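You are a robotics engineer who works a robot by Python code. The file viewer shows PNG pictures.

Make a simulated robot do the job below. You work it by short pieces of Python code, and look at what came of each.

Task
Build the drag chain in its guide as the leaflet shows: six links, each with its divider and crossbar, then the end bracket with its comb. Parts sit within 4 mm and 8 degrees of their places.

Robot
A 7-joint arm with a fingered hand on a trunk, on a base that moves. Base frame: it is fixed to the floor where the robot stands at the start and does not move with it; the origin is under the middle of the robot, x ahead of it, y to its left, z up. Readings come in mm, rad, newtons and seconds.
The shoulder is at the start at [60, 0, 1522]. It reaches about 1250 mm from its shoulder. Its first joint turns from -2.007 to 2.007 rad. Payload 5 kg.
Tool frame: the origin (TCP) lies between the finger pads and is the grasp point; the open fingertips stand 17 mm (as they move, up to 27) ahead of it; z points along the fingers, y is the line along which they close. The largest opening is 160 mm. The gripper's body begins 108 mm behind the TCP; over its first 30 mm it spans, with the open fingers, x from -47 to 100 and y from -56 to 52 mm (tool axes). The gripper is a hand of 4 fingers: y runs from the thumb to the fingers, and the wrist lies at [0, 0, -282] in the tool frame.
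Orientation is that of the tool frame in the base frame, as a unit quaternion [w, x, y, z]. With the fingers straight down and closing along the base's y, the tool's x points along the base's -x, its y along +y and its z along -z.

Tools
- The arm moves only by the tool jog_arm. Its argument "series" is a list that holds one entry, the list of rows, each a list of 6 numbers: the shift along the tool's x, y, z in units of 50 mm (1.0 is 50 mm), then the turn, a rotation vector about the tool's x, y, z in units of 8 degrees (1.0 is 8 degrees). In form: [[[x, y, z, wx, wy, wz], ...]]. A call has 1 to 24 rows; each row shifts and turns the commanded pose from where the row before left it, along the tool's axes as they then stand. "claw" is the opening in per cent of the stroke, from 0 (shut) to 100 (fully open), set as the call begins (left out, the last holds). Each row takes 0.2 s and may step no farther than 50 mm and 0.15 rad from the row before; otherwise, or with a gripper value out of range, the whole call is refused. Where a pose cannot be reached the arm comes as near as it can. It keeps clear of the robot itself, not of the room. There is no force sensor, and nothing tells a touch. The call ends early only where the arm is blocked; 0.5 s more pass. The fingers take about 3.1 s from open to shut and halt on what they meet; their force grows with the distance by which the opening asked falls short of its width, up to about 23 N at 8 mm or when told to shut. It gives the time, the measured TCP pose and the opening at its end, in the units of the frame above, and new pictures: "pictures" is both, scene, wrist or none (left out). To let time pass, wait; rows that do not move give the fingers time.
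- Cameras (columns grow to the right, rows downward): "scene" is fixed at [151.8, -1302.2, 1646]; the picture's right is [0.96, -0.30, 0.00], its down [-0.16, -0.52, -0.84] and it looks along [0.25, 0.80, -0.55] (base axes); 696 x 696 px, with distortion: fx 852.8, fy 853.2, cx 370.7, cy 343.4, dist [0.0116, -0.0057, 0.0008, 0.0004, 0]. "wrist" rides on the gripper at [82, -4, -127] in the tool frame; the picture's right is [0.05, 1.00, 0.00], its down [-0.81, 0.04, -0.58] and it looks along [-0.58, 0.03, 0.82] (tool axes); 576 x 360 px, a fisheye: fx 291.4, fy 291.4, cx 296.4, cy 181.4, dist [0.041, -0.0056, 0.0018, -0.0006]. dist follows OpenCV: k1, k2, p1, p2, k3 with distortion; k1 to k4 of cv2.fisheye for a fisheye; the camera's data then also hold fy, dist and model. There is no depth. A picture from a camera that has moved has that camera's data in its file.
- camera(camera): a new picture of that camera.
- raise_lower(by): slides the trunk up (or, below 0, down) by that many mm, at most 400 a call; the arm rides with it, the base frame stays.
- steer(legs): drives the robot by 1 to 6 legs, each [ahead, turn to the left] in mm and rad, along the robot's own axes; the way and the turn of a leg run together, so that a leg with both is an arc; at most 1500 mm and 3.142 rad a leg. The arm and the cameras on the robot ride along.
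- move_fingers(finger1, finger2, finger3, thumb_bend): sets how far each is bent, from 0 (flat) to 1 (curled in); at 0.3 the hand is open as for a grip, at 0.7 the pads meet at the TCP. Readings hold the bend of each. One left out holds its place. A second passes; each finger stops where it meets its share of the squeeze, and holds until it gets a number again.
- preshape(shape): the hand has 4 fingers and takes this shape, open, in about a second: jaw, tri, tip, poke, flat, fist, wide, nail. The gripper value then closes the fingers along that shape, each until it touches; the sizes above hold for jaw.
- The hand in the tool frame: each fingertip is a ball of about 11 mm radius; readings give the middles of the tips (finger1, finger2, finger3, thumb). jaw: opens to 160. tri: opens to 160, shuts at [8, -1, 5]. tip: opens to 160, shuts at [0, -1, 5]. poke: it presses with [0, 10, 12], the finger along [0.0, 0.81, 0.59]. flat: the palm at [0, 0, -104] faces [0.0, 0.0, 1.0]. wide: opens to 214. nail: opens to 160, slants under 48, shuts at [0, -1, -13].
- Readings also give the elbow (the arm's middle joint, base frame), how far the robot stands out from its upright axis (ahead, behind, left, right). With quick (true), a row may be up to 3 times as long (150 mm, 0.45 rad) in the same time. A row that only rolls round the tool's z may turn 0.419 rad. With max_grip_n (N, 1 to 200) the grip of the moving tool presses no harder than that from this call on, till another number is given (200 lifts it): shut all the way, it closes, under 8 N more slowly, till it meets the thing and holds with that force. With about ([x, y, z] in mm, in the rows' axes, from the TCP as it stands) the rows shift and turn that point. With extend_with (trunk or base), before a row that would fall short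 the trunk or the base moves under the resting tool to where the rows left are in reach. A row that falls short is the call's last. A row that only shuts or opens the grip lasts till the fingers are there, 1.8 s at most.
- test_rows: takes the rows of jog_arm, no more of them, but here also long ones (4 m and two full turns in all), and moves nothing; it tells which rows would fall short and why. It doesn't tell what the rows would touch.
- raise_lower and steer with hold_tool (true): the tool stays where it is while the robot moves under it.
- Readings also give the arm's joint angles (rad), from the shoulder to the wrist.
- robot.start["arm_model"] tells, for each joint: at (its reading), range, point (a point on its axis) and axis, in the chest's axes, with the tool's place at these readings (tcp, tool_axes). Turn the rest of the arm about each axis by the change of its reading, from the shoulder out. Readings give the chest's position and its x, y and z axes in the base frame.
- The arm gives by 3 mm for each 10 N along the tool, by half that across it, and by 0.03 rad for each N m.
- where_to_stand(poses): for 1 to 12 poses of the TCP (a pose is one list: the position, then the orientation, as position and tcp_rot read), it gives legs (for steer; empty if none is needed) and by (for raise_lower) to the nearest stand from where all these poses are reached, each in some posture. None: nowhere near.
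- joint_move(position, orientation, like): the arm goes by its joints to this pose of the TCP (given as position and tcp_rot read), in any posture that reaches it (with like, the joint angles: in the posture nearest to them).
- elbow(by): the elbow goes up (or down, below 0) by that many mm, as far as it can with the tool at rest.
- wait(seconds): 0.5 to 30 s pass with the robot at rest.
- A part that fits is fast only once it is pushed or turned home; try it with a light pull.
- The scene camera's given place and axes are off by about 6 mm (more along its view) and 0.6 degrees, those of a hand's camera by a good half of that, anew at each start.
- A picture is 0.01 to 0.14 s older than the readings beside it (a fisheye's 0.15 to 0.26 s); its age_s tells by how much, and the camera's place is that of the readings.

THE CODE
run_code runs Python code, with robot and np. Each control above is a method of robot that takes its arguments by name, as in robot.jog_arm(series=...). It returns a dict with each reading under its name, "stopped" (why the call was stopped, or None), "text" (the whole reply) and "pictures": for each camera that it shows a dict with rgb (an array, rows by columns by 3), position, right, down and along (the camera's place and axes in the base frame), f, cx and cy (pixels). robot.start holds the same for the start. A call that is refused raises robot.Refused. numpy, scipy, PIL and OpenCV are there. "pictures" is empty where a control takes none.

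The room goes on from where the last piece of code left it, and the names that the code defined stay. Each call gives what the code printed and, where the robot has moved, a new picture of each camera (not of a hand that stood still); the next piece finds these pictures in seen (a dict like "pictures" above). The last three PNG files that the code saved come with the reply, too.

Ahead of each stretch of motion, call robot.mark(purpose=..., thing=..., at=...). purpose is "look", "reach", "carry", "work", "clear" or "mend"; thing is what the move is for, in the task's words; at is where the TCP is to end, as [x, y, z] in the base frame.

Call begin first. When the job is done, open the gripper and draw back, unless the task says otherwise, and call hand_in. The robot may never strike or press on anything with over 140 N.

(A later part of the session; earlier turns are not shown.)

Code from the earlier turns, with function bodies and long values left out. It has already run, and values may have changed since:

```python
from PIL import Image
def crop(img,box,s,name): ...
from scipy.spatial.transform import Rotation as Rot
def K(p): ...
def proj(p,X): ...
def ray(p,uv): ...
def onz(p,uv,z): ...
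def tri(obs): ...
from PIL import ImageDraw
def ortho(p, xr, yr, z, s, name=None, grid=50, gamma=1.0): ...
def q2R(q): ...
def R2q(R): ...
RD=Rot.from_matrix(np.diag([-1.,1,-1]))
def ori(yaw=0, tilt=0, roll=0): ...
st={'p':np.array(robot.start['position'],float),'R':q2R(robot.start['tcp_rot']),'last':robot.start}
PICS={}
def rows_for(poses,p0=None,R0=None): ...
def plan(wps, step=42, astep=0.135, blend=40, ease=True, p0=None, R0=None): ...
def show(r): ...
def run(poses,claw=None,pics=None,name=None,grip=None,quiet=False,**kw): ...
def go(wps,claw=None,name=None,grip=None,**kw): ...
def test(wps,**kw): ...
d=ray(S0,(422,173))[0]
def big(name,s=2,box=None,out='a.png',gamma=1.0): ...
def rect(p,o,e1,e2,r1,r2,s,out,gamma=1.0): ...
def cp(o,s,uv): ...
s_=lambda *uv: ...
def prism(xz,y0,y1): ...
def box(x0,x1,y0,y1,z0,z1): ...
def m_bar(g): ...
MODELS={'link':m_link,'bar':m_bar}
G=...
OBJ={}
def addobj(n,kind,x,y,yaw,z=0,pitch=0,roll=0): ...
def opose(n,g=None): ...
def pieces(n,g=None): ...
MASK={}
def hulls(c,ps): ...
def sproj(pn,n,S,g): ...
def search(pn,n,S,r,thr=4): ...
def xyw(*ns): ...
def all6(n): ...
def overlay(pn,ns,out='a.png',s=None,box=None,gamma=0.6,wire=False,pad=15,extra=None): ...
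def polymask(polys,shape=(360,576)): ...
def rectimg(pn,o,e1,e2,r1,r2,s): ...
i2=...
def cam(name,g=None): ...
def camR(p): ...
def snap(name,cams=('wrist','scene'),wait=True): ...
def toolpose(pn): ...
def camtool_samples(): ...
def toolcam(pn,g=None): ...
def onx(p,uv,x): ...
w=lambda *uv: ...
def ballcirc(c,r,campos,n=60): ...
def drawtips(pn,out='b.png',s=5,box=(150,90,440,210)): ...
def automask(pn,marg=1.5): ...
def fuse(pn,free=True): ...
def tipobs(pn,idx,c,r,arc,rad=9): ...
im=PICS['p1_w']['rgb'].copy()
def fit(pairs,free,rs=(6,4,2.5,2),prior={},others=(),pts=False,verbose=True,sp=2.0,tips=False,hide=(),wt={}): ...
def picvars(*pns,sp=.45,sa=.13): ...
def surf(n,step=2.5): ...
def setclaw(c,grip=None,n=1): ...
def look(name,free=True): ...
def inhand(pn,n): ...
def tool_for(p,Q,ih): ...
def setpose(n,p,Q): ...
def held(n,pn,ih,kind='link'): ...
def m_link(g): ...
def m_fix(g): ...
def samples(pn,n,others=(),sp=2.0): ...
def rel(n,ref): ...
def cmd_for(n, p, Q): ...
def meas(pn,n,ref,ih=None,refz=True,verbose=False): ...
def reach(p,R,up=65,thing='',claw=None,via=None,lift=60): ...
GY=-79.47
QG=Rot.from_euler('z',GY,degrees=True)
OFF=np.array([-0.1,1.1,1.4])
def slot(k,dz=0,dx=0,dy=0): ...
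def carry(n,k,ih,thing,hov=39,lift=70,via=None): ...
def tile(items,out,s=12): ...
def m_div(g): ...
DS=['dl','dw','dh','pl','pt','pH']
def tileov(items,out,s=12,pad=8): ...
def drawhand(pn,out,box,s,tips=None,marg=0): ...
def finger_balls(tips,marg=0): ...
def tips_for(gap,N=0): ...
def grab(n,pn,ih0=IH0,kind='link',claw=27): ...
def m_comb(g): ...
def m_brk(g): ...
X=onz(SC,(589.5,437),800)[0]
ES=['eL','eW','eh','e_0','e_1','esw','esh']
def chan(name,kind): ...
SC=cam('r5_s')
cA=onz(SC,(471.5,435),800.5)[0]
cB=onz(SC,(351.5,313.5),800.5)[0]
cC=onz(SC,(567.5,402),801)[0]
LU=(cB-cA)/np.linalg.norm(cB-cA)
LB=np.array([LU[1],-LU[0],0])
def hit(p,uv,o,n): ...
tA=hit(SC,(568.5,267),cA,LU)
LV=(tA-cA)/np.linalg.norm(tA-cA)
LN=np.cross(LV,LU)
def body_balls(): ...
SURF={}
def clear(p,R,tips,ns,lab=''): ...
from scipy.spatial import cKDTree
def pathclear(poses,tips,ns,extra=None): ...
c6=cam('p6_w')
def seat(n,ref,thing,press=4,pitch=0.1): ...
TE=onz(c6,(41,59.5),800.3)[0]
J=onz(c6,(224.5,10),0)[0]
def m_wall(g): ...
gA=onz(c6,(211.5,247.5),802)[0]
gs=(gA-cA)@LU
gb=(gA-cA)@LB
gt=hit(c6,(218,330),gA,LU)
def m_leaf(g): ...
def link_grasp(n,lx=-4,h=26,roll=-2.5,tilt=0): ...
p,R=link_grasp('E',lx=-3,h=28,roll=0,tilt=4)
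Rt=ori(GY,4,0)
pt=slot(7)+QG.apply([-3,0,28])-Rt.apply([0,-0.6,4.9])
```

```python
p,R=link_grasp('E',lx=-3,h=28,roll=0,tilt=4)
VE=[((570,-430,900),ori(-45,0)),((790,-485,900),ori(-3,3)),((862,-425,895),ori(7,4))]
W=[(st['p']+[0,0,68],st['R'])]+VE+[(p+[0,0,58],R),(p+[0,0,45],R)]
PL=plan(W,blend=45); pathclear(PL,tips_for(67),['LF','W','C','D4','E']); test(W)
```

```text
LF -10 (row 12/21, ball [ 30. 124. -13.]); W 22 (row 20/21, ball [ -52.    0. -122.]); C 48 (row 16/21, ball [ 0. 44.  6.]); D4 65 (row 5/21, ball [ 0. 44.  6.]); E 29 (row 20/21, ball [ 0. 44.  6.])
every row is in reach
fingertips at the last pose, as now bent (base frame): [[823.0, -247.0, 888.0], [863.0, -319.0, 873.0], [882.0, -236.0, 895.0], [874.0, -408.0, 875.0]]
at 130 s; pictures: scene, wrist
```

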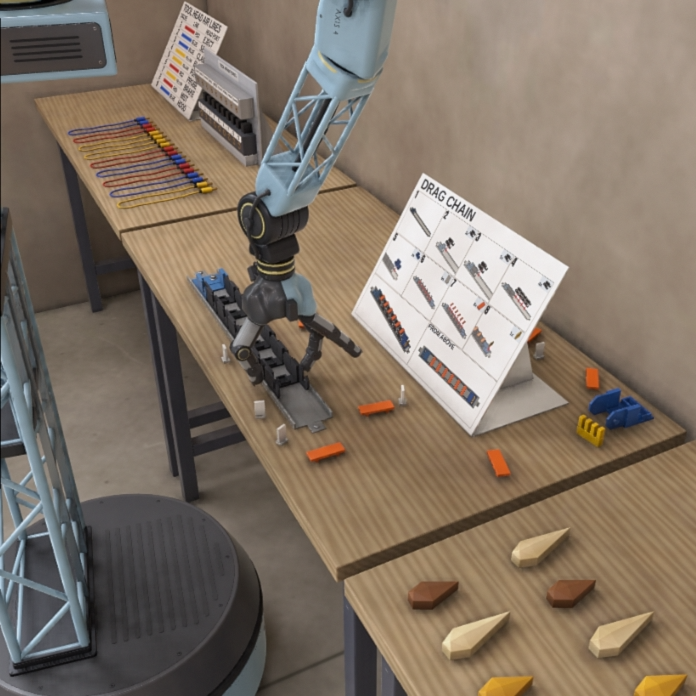

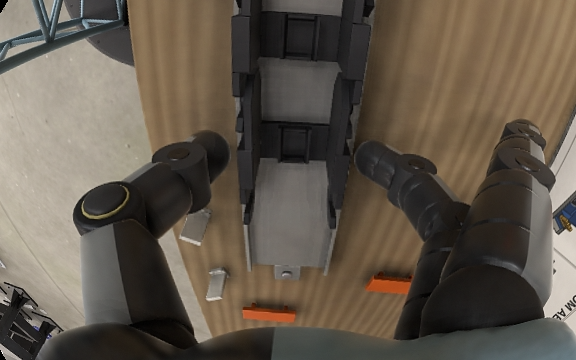

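```python
def dens(poses,k=4):
    out=[]; a=(st['p'],st['R'])
    for b in poses:
        d=(a[1].inv()*b[1]).as_rotvec()
        for u in np.arange(1,k+1)/k: out.append((a[0]+(b[0]-a[0])*u,a[1]*Rot.from_rotvec(d*u)))
        a=b
    return out
def pathclear(poses,tips,ns,extra=None,d=True):
    if d: poses=dens(poses)
    B=finger_balls(tips)+body_balls()+(extra or []); C=np.array([b[0] for b in B]); r=np.array([b[1] for b in B]); o=[]; mn={}
    for n in ns:
        if OBJ[n] in('leaf','wall'):
            if n not in SURF: SURF[n]=cKDTree(surf(n,4))
            T=SURF[n]
        else: T=cKDTree(surf(n,2.5))
        D=np.array([(T.query(p+R.apply(C))[0]-r) for p,R in poses]); i,j=np.unravel_index(D.argmin(),D.shape); mn[n]=D.min(); o.append('%s %.0f (at %s, ball %s)'%(n,D.min(),poses[i][0].round(),C[j].round()))
    print('; '.join(o)); return mn
VE=[((560,-465,900),ori(-55,0)),((760,-495,900),ori(-22,3)),((858,-430,895),ori(5,4))]
W=[(st['p']+[0,0,68],st['R'])]+VE+[(p+[0,0,58],R),(p+[0,0,45],R)]
PL=plan(W,blend=45); mn=pathclear(PL,tips_for(67),['LF','W','C','D4','E'])
if min(mn.values())>15:
    robot.mark(purpose='reach',thing='end bracket',at=p.tolist())
    run(PL); look('p7'); print(st['last']['elbow'],st['last']['joint angles'],st['last']['chest position'])
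    fit([('p7_w','E')],xyw('E'),rs=(5,3,2),sp=1)
    overlay('p7_w',['C','E','B5','D5','LF'],'a.png',box=(0,0,576,360),s=2.6)
```

```text
LF 25 (at [ 624. -474.  900.], ball [ 30. 124. -13.]); W 22 (at [ 868. -364.  878.], ball [ -52.    0. -122.]); C 47 (at [ 803. -466.  898.], ball [ 0. 44.  6.]); D4 69 (at [ 426. -223.  899.], ball [-30. 124. -13.]); E 29 (at [ 868. -364.  878.], ball [ 0. 44.  6.])
t 134.6 pos [ 867.7 -364.1  878.7] err [-0.57  0.23  0.49] rot err(deg, base) [-0.13 -0.03 -0.  ] gap 67.4 stopped None
[504.4, -213.9, 1428.4] [0.454, 1.67, 0.063, 0.616, -0.033, 0.794, -2.133] [0.6, 1.1, 1522.5]
n 524 med 0.21 E.x=871.66(0.04) E.y=-364.41(0.03) E.yaw=7.36(0.06)
at 135 s; pictures: scene, wrist, a.png
```

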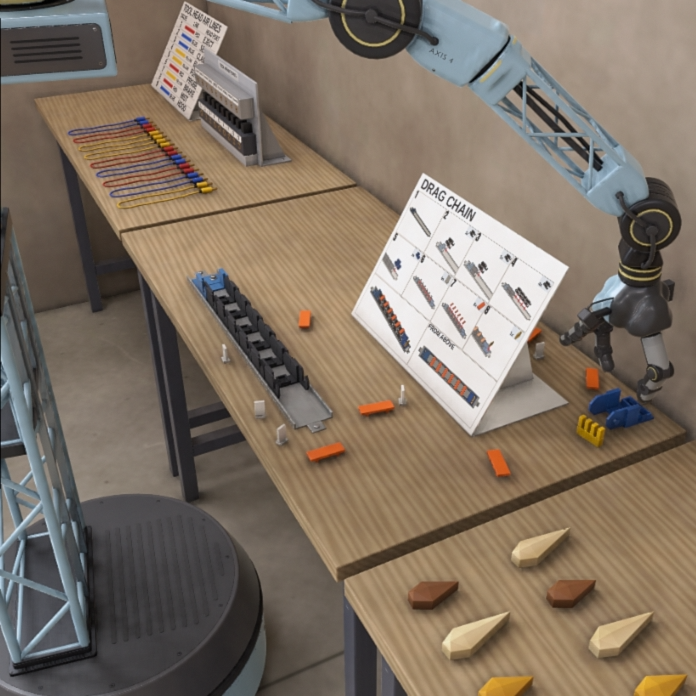

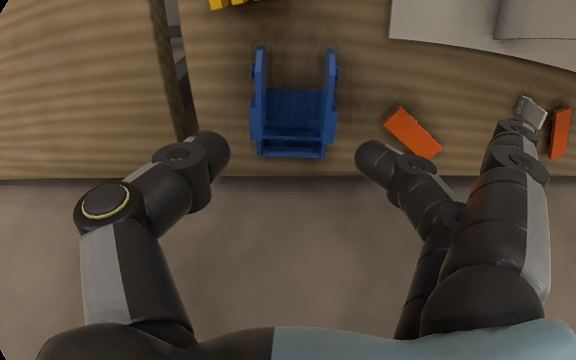

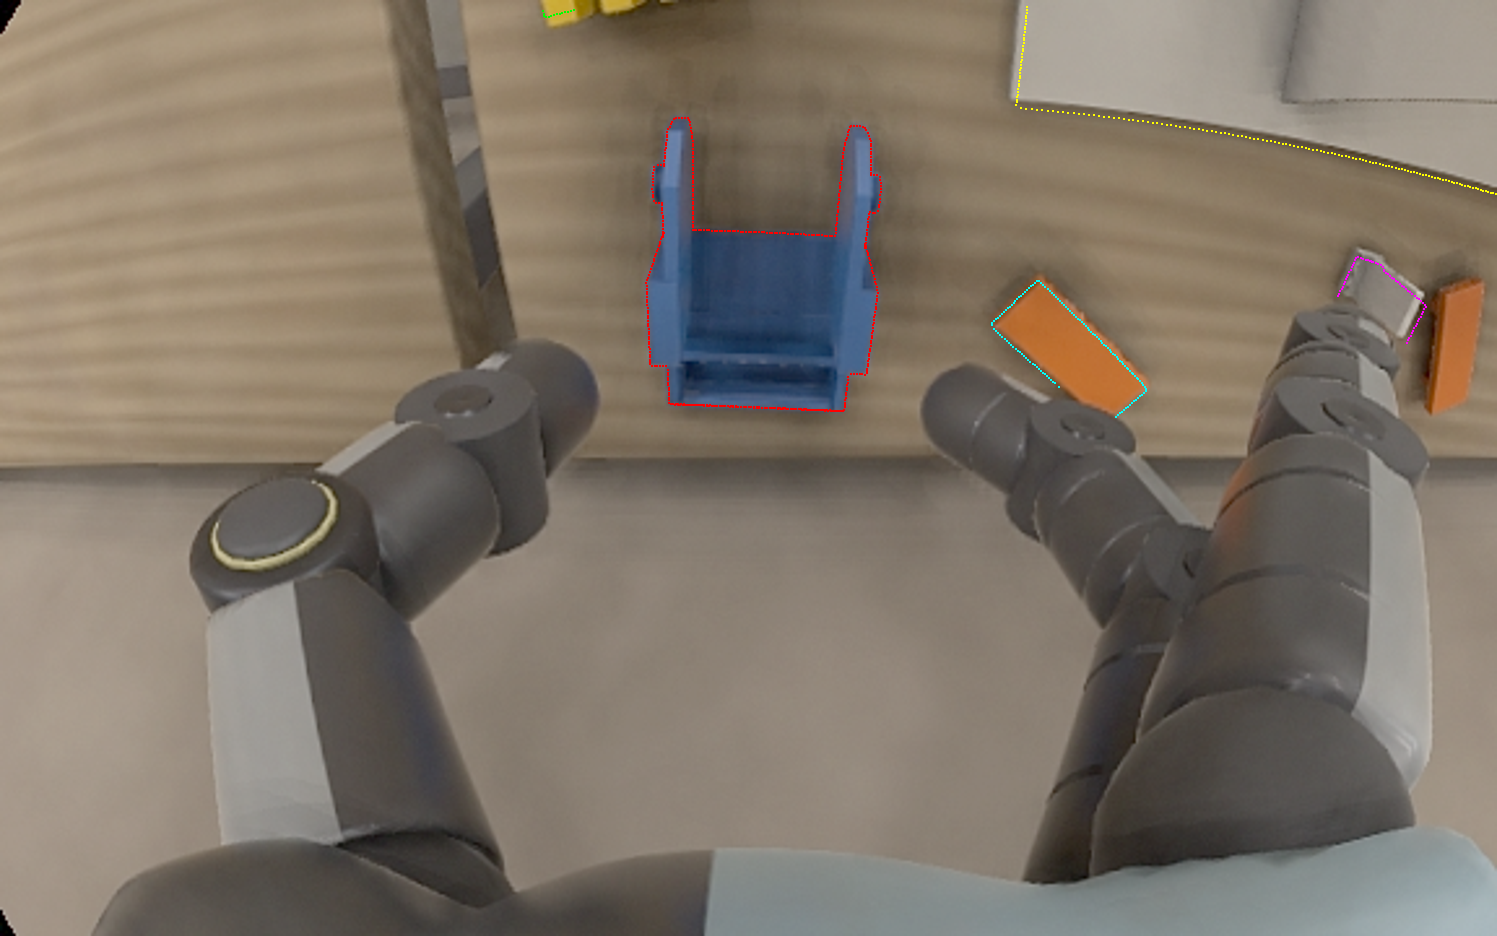

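```python
p,R=link_grasp('E',lx=-3,h=28,roll=0,tilt=4); p=p-[-0.3,0.3,0.5]
go([(p+[0,0,16],R),(p,R)],step=16)
OBJ['E1']='brk'
IH2=(ori(0,4).inv().apply([3,0,-32.9])+[0,-0.9,0],ori(0,4).inv())
IH=grab('E1','g7',IH2,'brk'); print(IH2[0],st['last']['chest position'])
fit([('g7_w','E1'),('p7_w','E'),('p6_w','E'),('r6_s','E')],xyw('E')+all6('E1')+ES,rs=(2,2),sp=1.5,prior={k:2. for k in ES})
big('g7_w',8,(225,55,370,225),'a.png',0.5)
```

```text
t 136.3 pos [ 867.9 -364.6  835.3] err [-0.67 -0.05  2.59] rot err(deg, base) [-0.03 -0.02  0.21] gap 67.4 stopped None
claw 27 t 137.6 gap 50.9 tips [0.0, 34.4, 6.2] [-0.1, -38.2, 4.1] None
n 227 med 0.22 E1.x=871.51(0.10) E1.y=-364.60(0.06) E1.z=0.03(0.14) E1.yaw=7.23(0.08) E1.pitch=0.50(0.14) E1.roll=-0.31(0.12)
[-0.16 -0.19 32.73] [-0.26  4.5  -0.35]
[-0.7  -0.9  33.03] [0.7, 0.9, 1522.5]
n 956 med 0.19 E.x=871.51(0.06) E.y=-364.41(0.04) E.yaw=7.32(0.07) E1.x=871.48(0.09) E1.y=-364.61(0.05) E1.z=-0.01(0.13) E1.yaw=7.22(0.07) E1.pitch=0.68(0.15) E1.roll=-0.32(0.11) eL=45.32(0.48) eW=27.81(0.11) eh=4.36(0.68) e_0=22.00(2.00) e_1=40.37(0.29) esw=26.34(0.18) esh=11.56(0.35)
at 138 s; pictures: scene, wrist, b.png, a.png
```

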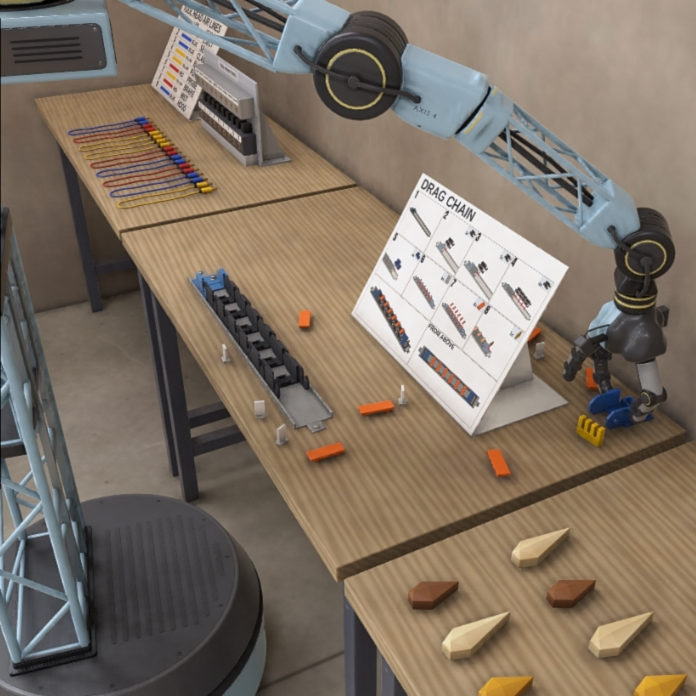

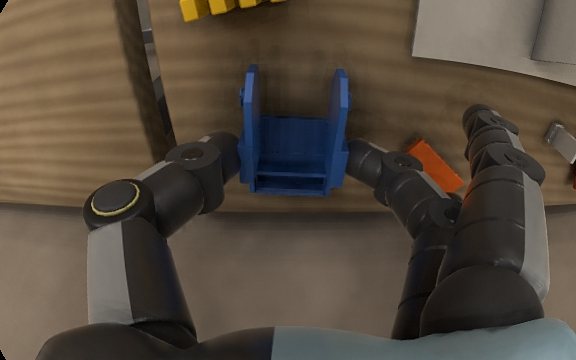

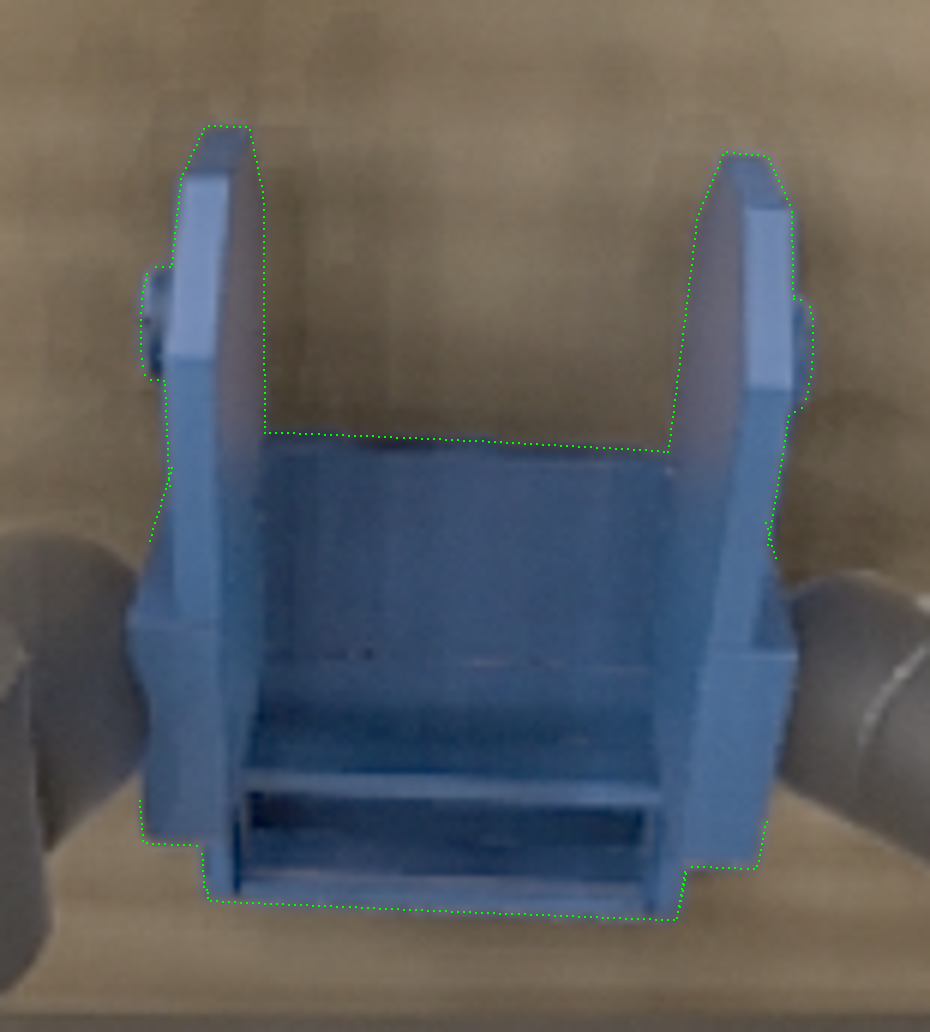

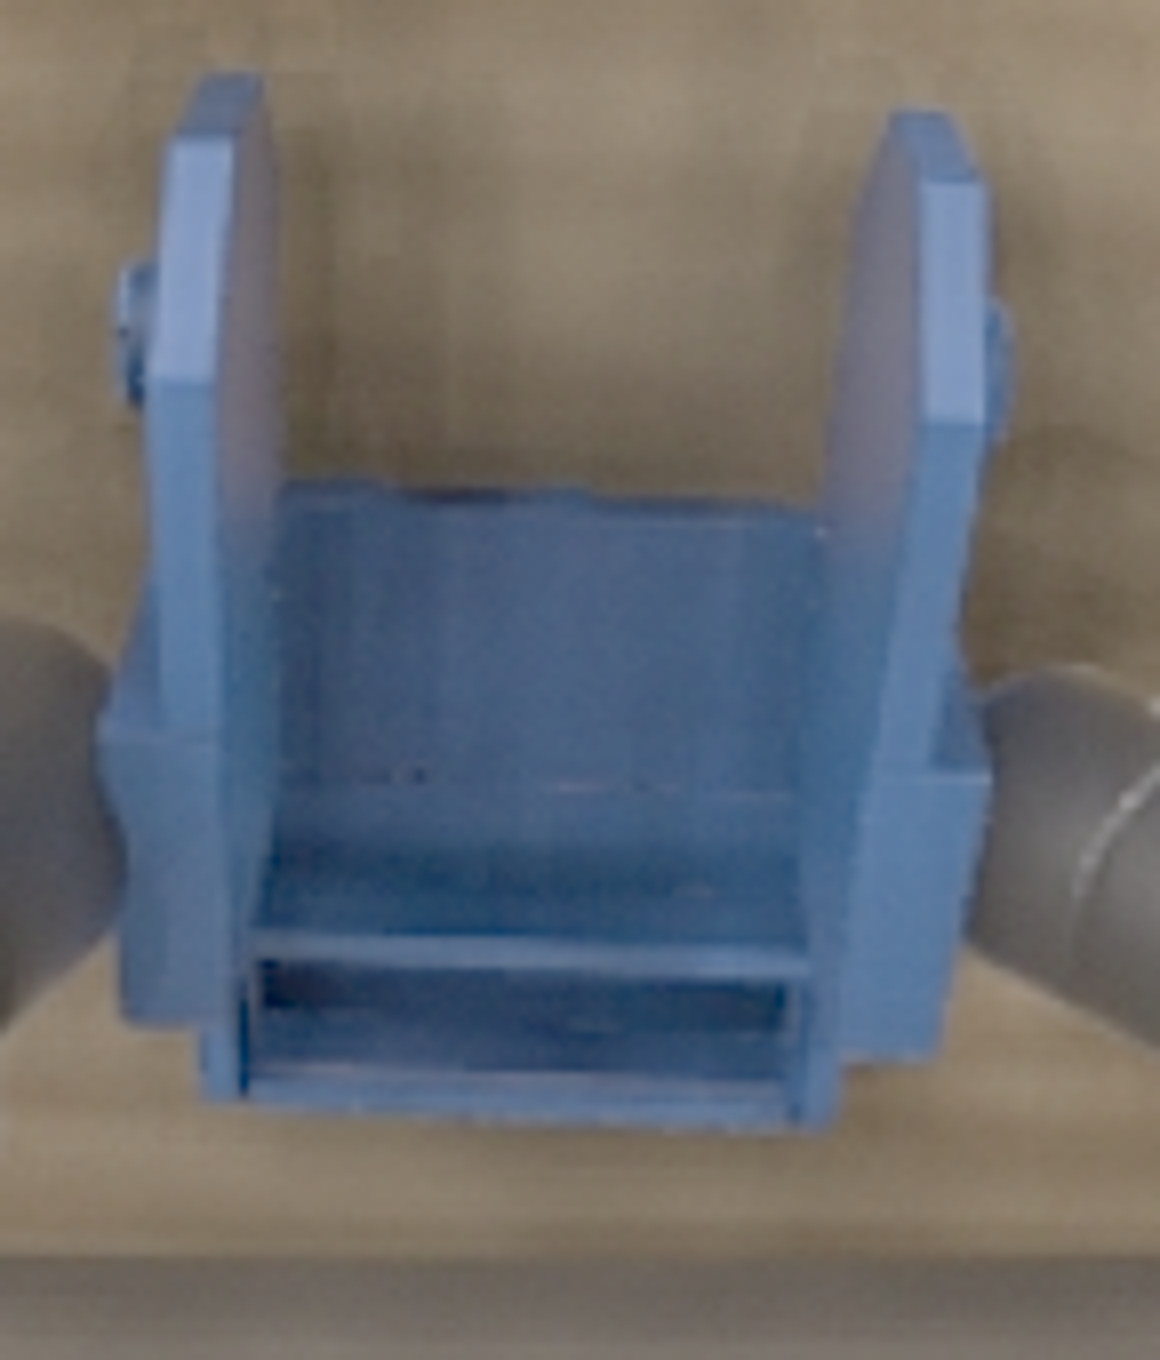

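```python
IH=inhand('g7_w','E1')
tp,tR=tool_for(slot(7,39,dy=-0.8),QG,IH); tp=tp-OFF
ex=[(np.array([x,y,17.]),22) for x in(-35,0,30) for y in(-15,15)]
W=[(st['p']+[0,0,62],st['R'])]+[(a+[0,0,4],b) for a,b in VE[::-1]]+[(tp+[0,0,25],tR),(tp,tR)]
PL=plan(W,blend=35); mn=pathclear(PL,tips_for(52,1),['LF','W','C','D4','D2','D3'],ex)
if min(mn.values())>12:
    robot.mark(purpose='carry',thing='end bracket',at=(tp-[0,0,39]).tolist())
    run(PL); look('k7'); setpose('L6',slot(6,dy=-1),QG)
    IH=meas('k7_w','E1','L6',IH,refz=False)
    overlay('k7_w',['E1','L6'],'a.png',pad=20)
```

```text
Traceback (most recent call last):
  File "code69", line 5, in <module>
    W=[(st['p']+[0,0,62],st['R'])]+[(a+[0,0,4],b) for a,b in VE[::-1]]+[(tp+[0,0,25],tR),(tp,tR)]
                                     ~^~~~~~~~
TypeError: can only concatenate tuple (not "list") to tuple
at 138 s; pictures: none, as the robot has not moved
```

```python
W=[(st['p']+[0,0,62],st['R'])]+[(np.array(a)+[0,0,4],b) for a,b in VE[::-1]]+[(tp+[0,0,25],tR),(tp,tR)]
PL=plan(W,blend=35); mn=pathclear(PL,tips_for(52,1),['LF','W','C','D4','D2','D3'],ex)
if min(mn.values())>12:
    robot.mark(purpose='carry',thing='end bracket',at=(tp-[0,0,39]).tolist())
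    run(PL); look('k7'); setpose('L6',slot(6,dy=-1),QG)
    IH=meas('k7_w','E1','L6',IH,refz=False)
    overlay('k7_w',['E1','L6'],'a.png',pad=20)
```

```text
LF 26 (at [ 869. -365.  838.], ball [30. 95.  4.]); W 21 (at [ 869. -365.  855.], ball [-35.  15.  17.]); C 25 (at [ 839. -442.  900.], ball [30. 15. 17.]); D4 53 (at [ 453. -296.  900.], ball [30. 95.  4.]); D2 30 (at [ 378. -178.  873.], ball [  0. -15.  17.]); D3 44 (at [ 378. -178.  873.], ball [-35. -15.  17.])
t 142.9 pos [ 377.2 -176.1  874.1] err [-1.21  1.84  1.25] rot err(deg, base) [-0.04  0.54  0.16] gap 50.7 stopped None
rel [62.4  -0.59 38.32] [ 0.03 -0.15  0.23] inhand [-0.32 -0.16 33.15] [-0.29  4.65 -0.27] ref [ 367.18 -118.35  802.6 ] -79.3
at 143 s; pictures: scene, wrist, a.png
```

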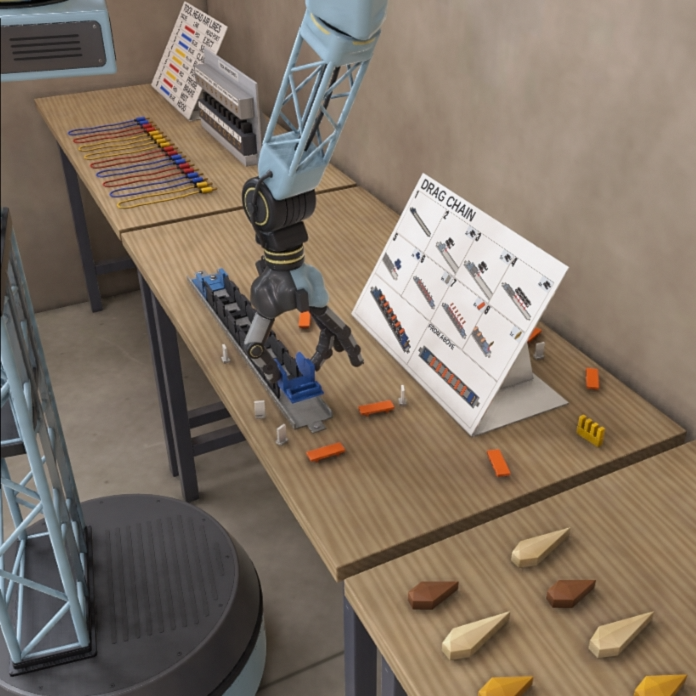

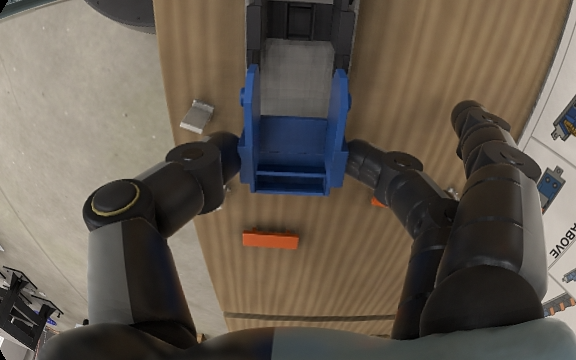

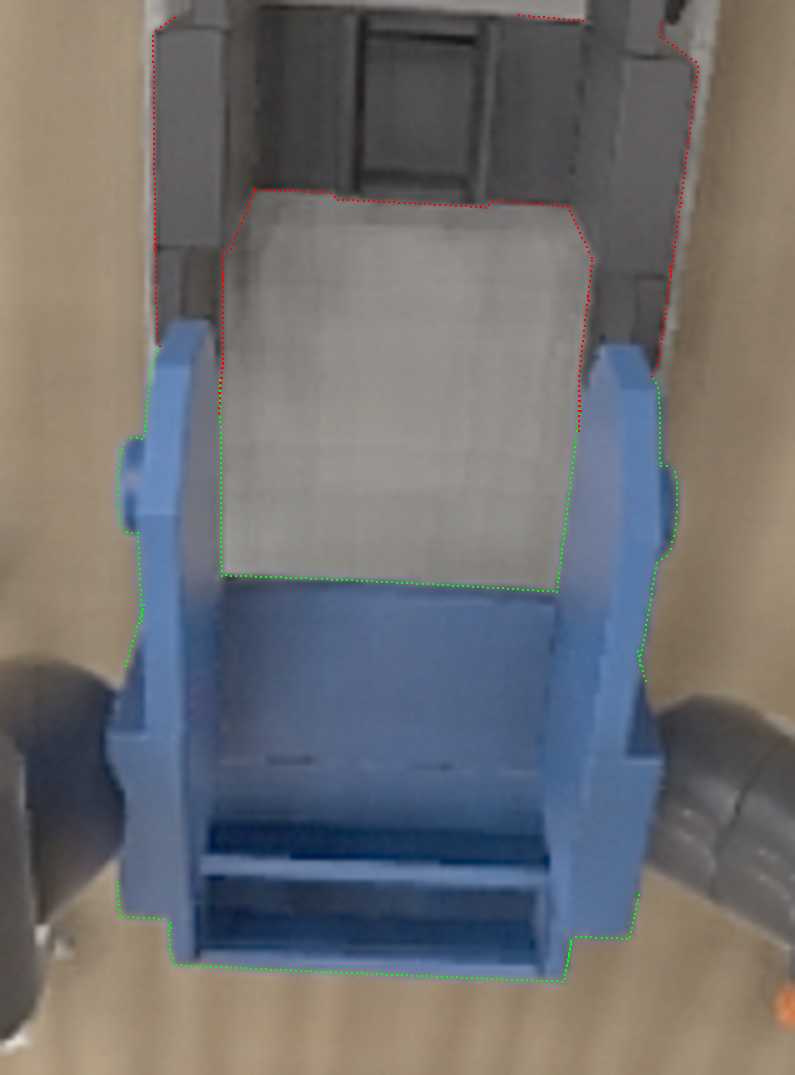

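```python
fit([('k7_w','D2'),('r6_w','D2')],xyw('D2'),rs=(4,3,2),sp=1)
ph,Rh=seat('E1','L6','end bracket',press=4,pitch=-0.1)
look('k7b',free=False); meas('k7b_w','E1','L6',IH)
if abs(rel('E1','L6')[0][2])<1.3:
    robot.mark(purpose='clear',thing='end bracket',at=(st['p']+[0,0,50]).tolist())
    go([(ph-[0,0,0.2],Rh)],step=5)
    P_,R_=PICS['k7b_w']['tool']; clear(P_+[0,0,0.5],R_,tips_for(61,1),['D2'])
    setclaw(38); look('r7'); meas('r7_w','E1','L6')
    overlay('r7_w',['E1','L6','D2'],'a.png',pad=20)
```

```text
n 182 med 0.3 D2.x=311.72(0.06) D2.y=-196.14(0.09) D2.yaw=-11.92(0.94)
t 145.5 pos [ 379.4 -175.7  835.1] err [0.17 1.71 4.17] rot err(deg, base) [ 0.17 -0.09  0.12] gap 51.1 stopped None
rel [62.85  0.59 -0.28] [-0.01  0.1  -0.03] inhand [-0.78  0.05 33.2 ] [-0.35  4.58 -0.09] ref [ 367.89 -117.57  802.83] -79.34
t 146.5 pos [ 379.1 -176.2  836.4] err [-0.13  1.21  1.67] rot err(deg, base) [ 0.17 -0.09  0.12] gap 51.1 stopped None
 table [18.  18.8 22.7 19. ] D2:[135.8  92.4 132.5   4.9]
claw 38 t 148.0 gap 60.6 tips [0.4, 39.5, 5.5] [-0.5, -43.3, 4.7] None
rel [62.86  0.53 -0.16] [-0.04  0.1   0.  ] inhand [-0.75 -0.   33.08] [-0.37  4.6  -0.01] ref [ 367.95 -118.47  802.46] -79.42
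at 148 s; pictures: scene, wrist, a.png
```

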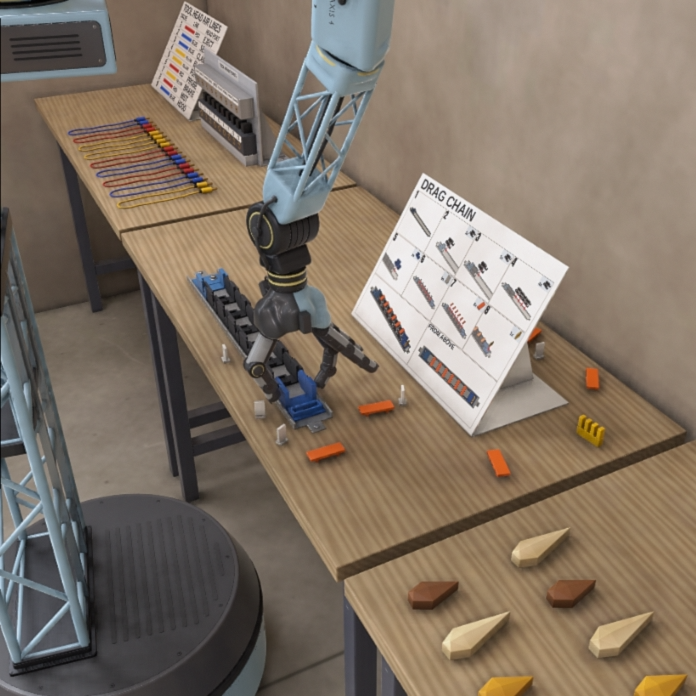

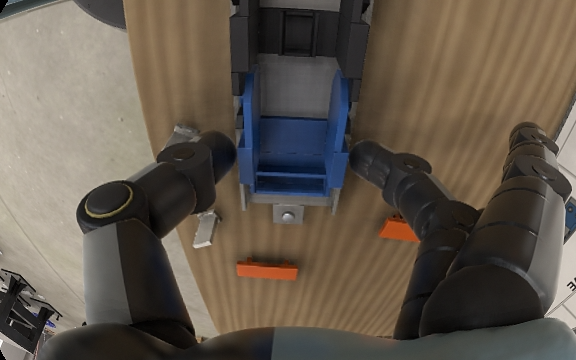

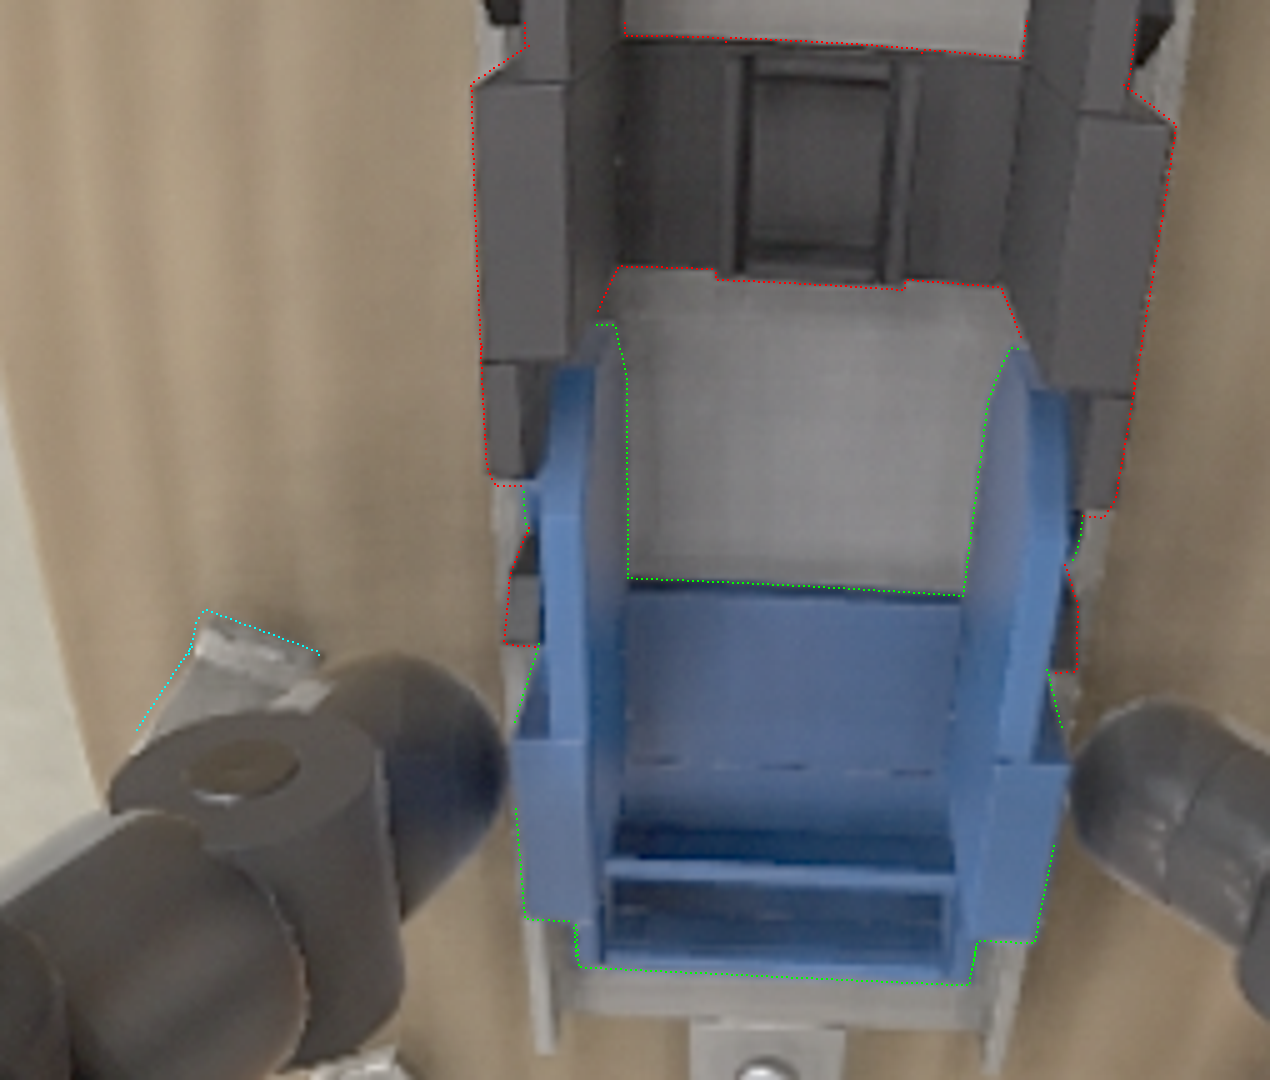

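```python
def m_dtop(g): return [box(-g['pl']/2,g['pl']/2,-g['pt']/2,g['pt']/2,g['pH']-0.02,g['pH'])]
MODELS['dtop']=m_dtop
_chan4=chan
def chan(name,kind):
    if kind=='dtop': return PICS[name]['rgb'].astype(float)@[0,.3,.7]
    return _chan4(name,kind)
ALIAS={}
_opose=opose
def opose(n,g=None): return _opose(ALIAS.get(n,n),g)
for n in ['D1','D2','D3','D4','D5','D6']: OBJ[n+'t']='dtop'; ALIAS[n+'t']=n
addobj('D6','dv',802,-47,80); G['D3.yaw']=36
DP=[(pn,n+t) for n,pns in {'D1':['r3_w','k3b_w','r5_w','k5_w','k5b_w','k2b_w'],'D2':['r6_w','k5_w','r5_w','k7_w','k4_w','l1_w'],'D3':['r6_w','k6_w','r7_w','k5_w','l1_w','k7b_w']}.items() for pn in pns for t in('','t')]
pns=sorted(set(p for p,_ in DP)-{'l1_w'}); pp=picvars(*pns,sp=.6)
fit(DP,xyw('D1','D2','D3')+DS+list(pp),rs=(2.5,2,1.5),sp=1,prior={**pp,**{k:2. for k in DS}},hide=('_w.',))
for n,uv in(('D5',None),): fit([('p7_w','D5'),('p7_w','D5t'),('p6_w','D5'),('r7_s','D5'),('g7_w','D5t')],xyw('D5'),rs=(4,3,2),sp=1)
fit([('p6_w','D6'),('p6_w','D6t')],xyw('D6'),rs=(3,2,2),sp=0.7)
c7=cam('p7_w'); X=onz(c7,(560,134),812)[0]; addobj('B6','bar',X[0],X[1],110); fit([('p7_w','B6'),('p6_w','B6')],xyw('B6'),rs=(6,4,3,2),sp=1)
fit([('p7_w','B5'),('g7_w','B5'),('r7_s','B5')],xyw('B5'),rs=(4,3,2),sp=1)
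tileov([('r5_w','D1'),('r3_w','D1'),('k7_w','D2'),('r7_w','D3'),('p7_w','D5'),('p6_w','D5'),('p6_w','D6'),('p7_w','B6'),('p6_w','B6'),('p7_w','B5')],'a.png',10,6)
def socket_crop(pn,n,out,s=16):
    c=cam(pn); p,Q=opose(n); return rect(c,p+[0,0,G['sh']],Q.apply([0,1,0]),Q.apply([1,0,0]),(-22,22),(-16,16),s,out,0.5)
held('Lx','g2_w',(np.array([-3.98,-0.82,30.55]),RD*Rot.from_euler('ZYX',[-0.32,1,-2.02],degrees=True))); fit([('g2_w','Lx')],all6('Lx'),rs=(2,2))
i1=socket_crop('g2_w','Lx',None); setpose('L6',slot(6,dy=-1),QG); fit([('r7_w','L6')],xyw('L6')+['L6.z'],rs=(3,2)); i2=socket_crop('r7_w','L6',None)
im=Image.new('RGB',(i1.width*2,i1.height)); im.paste(i1,(0,0)); im.paste(i2,(i1.width,0)); d=ImageDraw.Draw(im)
for o in(0,i1.width):
    for k in range(-10,11,2): d.line([o+(22+k)*16,250,o+(22+k)*16,262],fill=(0,255,0))
    for k in range(-12,13,2): d.line([o+346,(16+k)*16,o+358,(16+k)*16],fill=(0,255,0))
im.save('b.png')
```

```text
n 2418 med 0.24 D1.x=285.21(0.21) D1.y=-17.23(0.24) D1.yaw=96.00(0.20) D2.x=312.46(0.10) D2.y=-195.21(0.13) D2.yaw=-12.23(0.49) D3.x=331.67(0.12) D3.y=-270.28(0.17) D3.yaw=45.47(0.48) dl=15.59(0.09) dw=10.62(0.10) dh=4.31(0.24) pl=15.56(0.05) pt=3.57(0.03) pH=29.13(0.09)
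n 191 med 0.4 D5.x=823.30(0.10) D5.y=-167.88(0.11) D5.yaw=5.24(1.24)
Traceback (most recent call last):
  File "code72", line 17, in <module>
    fit([('p6_w','D6'),('p6_w','D6t')],xyw('D6'),rs=(3,2,2),sp=0.7)
    ~~~^^^^^^^^^^^^^^^^^^^^^^^^^^^^^^^^^^^^^^^^^^^^^^^^^^^^^^^^^^^^
  File "code21", line 33, in fit
    x0=np.array([G[k] for k in free],float); x=x0.copy(); fx=f(x); lam=1e-4
                                                             ~^^^
  File "code21", line 26, in f
    res=np.concatenate(res); fs=0.6 if r<=3 else 1.5
ValueError: need at least one array to concatenate
at 148 s; pictures: none, as the robot has not moved
```

```python
msave=MASK['p6_w'].copy(); MASK['p6_w']=polymask([[(0,0),(158,238),(178,285),(192,332),(0,360)]])
fit([('p6_w','D6'),('p6_w','D6t')],xyw('D6'),rs=(3,2,2),sp=0.7)
c7=cam('p7_w'); X=onz(c7,(560,134),812)[0]; addobj('B6','bar',X[0],X[1],110); m7=MASK.pop('p7_w'); fit([('p7_w','B6'),('p6_w','B6')],xyw('B6'),rs=(6,4,3,2),sp=1); MASK['p7_w']=m7
fit([('p7_w','B5'),('g7_w','B5'),('r7_s','B5')],xyw('B5'),rs=(4,3,2),sp=1)
tileov([('r5_w','D1'),('r3_w','D1'),('k7_w','D2'),('r7_w','D3'),('l1_w','D3'),('r7_s','D3'),('p7_w','D5'),('p6_w','D5'),('p6_w','D6'),('p6_w','B6'),('p7_w','B5')],'a.png',10,6)
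def socket_crop(pn,n,out,s=16):
    c=cam(pn); p,Q=opose(n); return rect(c,p+[0,0,G['sh']],Q.apply([0,1,0]),Q.apply([1,0,0]),(-22,22),(-16,16),s,out,0.5)
held('Lx','g2_w',(np.array([-3.98,-0.82,30.55]),RD*Rot.from_euler('ZYX',[-0.32,1,-2.02],degrees=True))); fit([('g2_w','Lx')],all6('Lx'),rs=(2,2))
i1=socket_crop('g2_w','Lx',None); setpose('L6',slot(6,dy=-1),QG); fit([('r7_w','L6')],xyw('L6')+['L6.z'],rs=(3,2)); i2=socket_crop('r7_w','L6',None)
im=Image.new('RGB',(i1.width*2,i1.height)); im.paste(i1,(0,0)); im.paste(i2,(i1.width,0)); d=ImageDraw.Draw(im)
for o in(0,i1.width):
    for k in range(-10,11,2): d.line([o+(22+k)*16,250,o+(22+k)*16,262],fill=(0,255,0))
    for k in range(-12,13,2): d.line([o+346,(16+k)*16,o+358,(16+k)*16],fill=(0,255,0))
im.save('b.png')
```

```text
Traceback (most recent call last):
  File "code73", line 3, in <module>
    fit([('p6_w','D6'),('p6_w','D6t')],xyw('D6'),rs=(3,2,2),sp=0.7)
    ~~~^^^^^^^^^^^^^^^^^^^^^^^^^^^^^^^^^^^^^^^^^^^^^^^^^^^^^^^^^^^^
  File "code21", line 33, in fit
    x0=np.array([G[k] for k in free],float); x=x0.copy(); fx=f(x); lam=1e-4
                                                             ~^^^
  File "code21", line 26, in f
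    res=np.concatenate(res); fs=0.6 if r<=3 else 1.5
ValueError: need at least one array to concatenate
at 148 s; pictures: none, as the robot has not moved
```

```python
print(opose('D6')[0],proj(cam('p6_w'),np.vstack(pieces('D6'))).mean(0),len(samples('p6_w','D6',(),0.7)[0]),MASK['p6_w'].mean())
overlay('p6_w',['D6'],'a.png',box=(170,260,230,350),s=12,wire=True)
```

```text
[853.19 -54.05 800.32] [171.95 314.86] 0 0.1857156635802469
at 148 s; pictures: a.png
```

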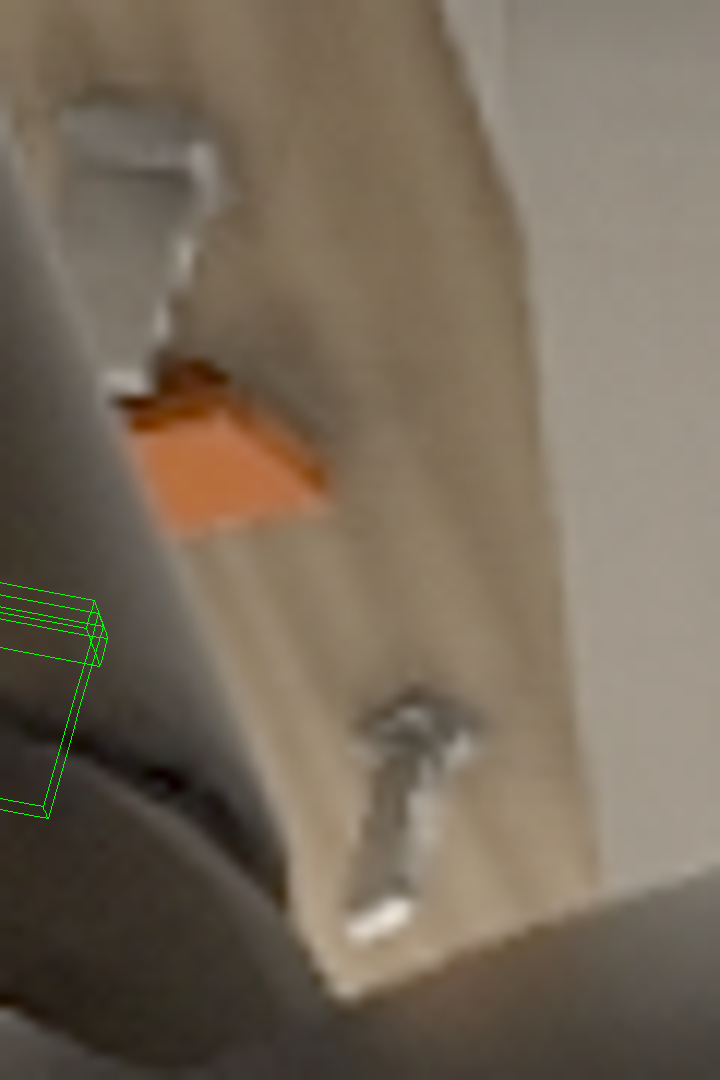

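```python
c6=cam('p6_w'); a_=onz(c6,cp((170,260),12,(362,935)),829.5)[0]; b_=onz(c6,cp((170,260),12,(397,905)),829.5)[0]; print(a_,b_,onz(c6,cp((170,260),12,(418,730)),803))
m_=(a_+b_)/2; addobj('D6','dv',m_[0],m_[1],np.degrees(np.arctan2(*(a_-b_)[1::-1])))
fit([('p6_w','D6t')],xyw('D6'),rs=(1.5,1.5),sp=0.5,prior={'D6.x':2,'D6.y':3,'D6.yaw':15})
c7=cam('p7_w'); X=onz(c7,(560,134),812)[0]; addobj('B6','bar',X[0],X[1],110); m7=MASK.pop('p7_w'); fit([('p7_w','B6'),('p6_w','B6')],xyw('B6'),rs=(6,4,3,2),sp=1); MASK['p7_w']=m7
fit([('p7_w','B5'),('g7_w','B5'),('r7_s','B5')],xyw('B5'),rs=(4,3,2),sp=1)
tileov([('r5_w','D1'),('r3_w','D1'),('k7_w','D2'),('r7_w','D3'),('l1_w','D3'),('r7_s','D3'),('p7_w','D5'),('p6_w','D5'),('p6_w','D6'),('p6_w','B6'),('p7_w','B5')],'a.png',10,6)
def socket_crop(pn,n,out,s=16):
    c=cam(pn); p,Q=opose(n); return rect(c,p+[0,0,G['sh']],Q.apply([0,1,0]),Q.apply([1,0,0]),(-22,22),(-16,16),s,out,0.5)
held('Lx','g2_w',(np.array([-3.98,-0.82,30.55]),RD*Rot.from_euler('ZYX',[-0.32,1,-2.02],degrees=True))); fit([('g2_w','Lx')],all6('Lx'),rs=(2,2))
i1=socket_crop('g2_w','Lx',None); setpose('L6',slot(6,dy=-1),QG); fit([('r7_w','L6')],xyw('L6')+['L6.z'],rs=(3,2)); i2=socket_crop('r7_w','L6',None)
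im=Image.new('RGB',(i1.width*2,i1.height)); im.paste(i1,(0,0)); im.paste(i2,(i1.width,0)); d=ImageDraw.Draw(im)
for o in(0,i1.width):
    for k in range(-10,11,2): d.line([o+(22+k)*16,250,o+(22+k)*16,262],fill=(0,255,0))
    for k in range(-12,13,2): d.line([o+346,(16+k)*16,o+358,(16+k)*16],fill=(0,255,0))
im.save('b.png')
```

```text
[805.7  -33.49 829.5 ] [799.94 -45.84 829.5 ] [[802.48 -43.97 803.  ]]
n 29 med 0.18 D6.x=802.59(0.51) D6.y=-39.69(0.80) D6.yaw=58.76(3.67)
n 160 med 0.32 B6.x=832.88(0.14) B6.y=-110.02(0.14) B6.yaw=124.89(0.42)
n 264 med 0.33 B5.x=874.62(0.06) B5.y=-267.27(0.09) B5.yaw=-27.30(0.19)
n 299 med 0.26 Lx.x=470.61(0.08) Lx.y=-69.80(0.07) Lx.z=0.60(0.15) Lx.yaw=139.46(0.05) Lx.pitch=0.91(0.24) Lx.roll=-0.01(0.12)
n 217 med 0.22 L6.x=368.43(0.03) L6.y=-117.43(0.04) L6.yaw=-79.40(0.08) L6.z=1.79(0.13)
at 148 s; pictures: b.png
```

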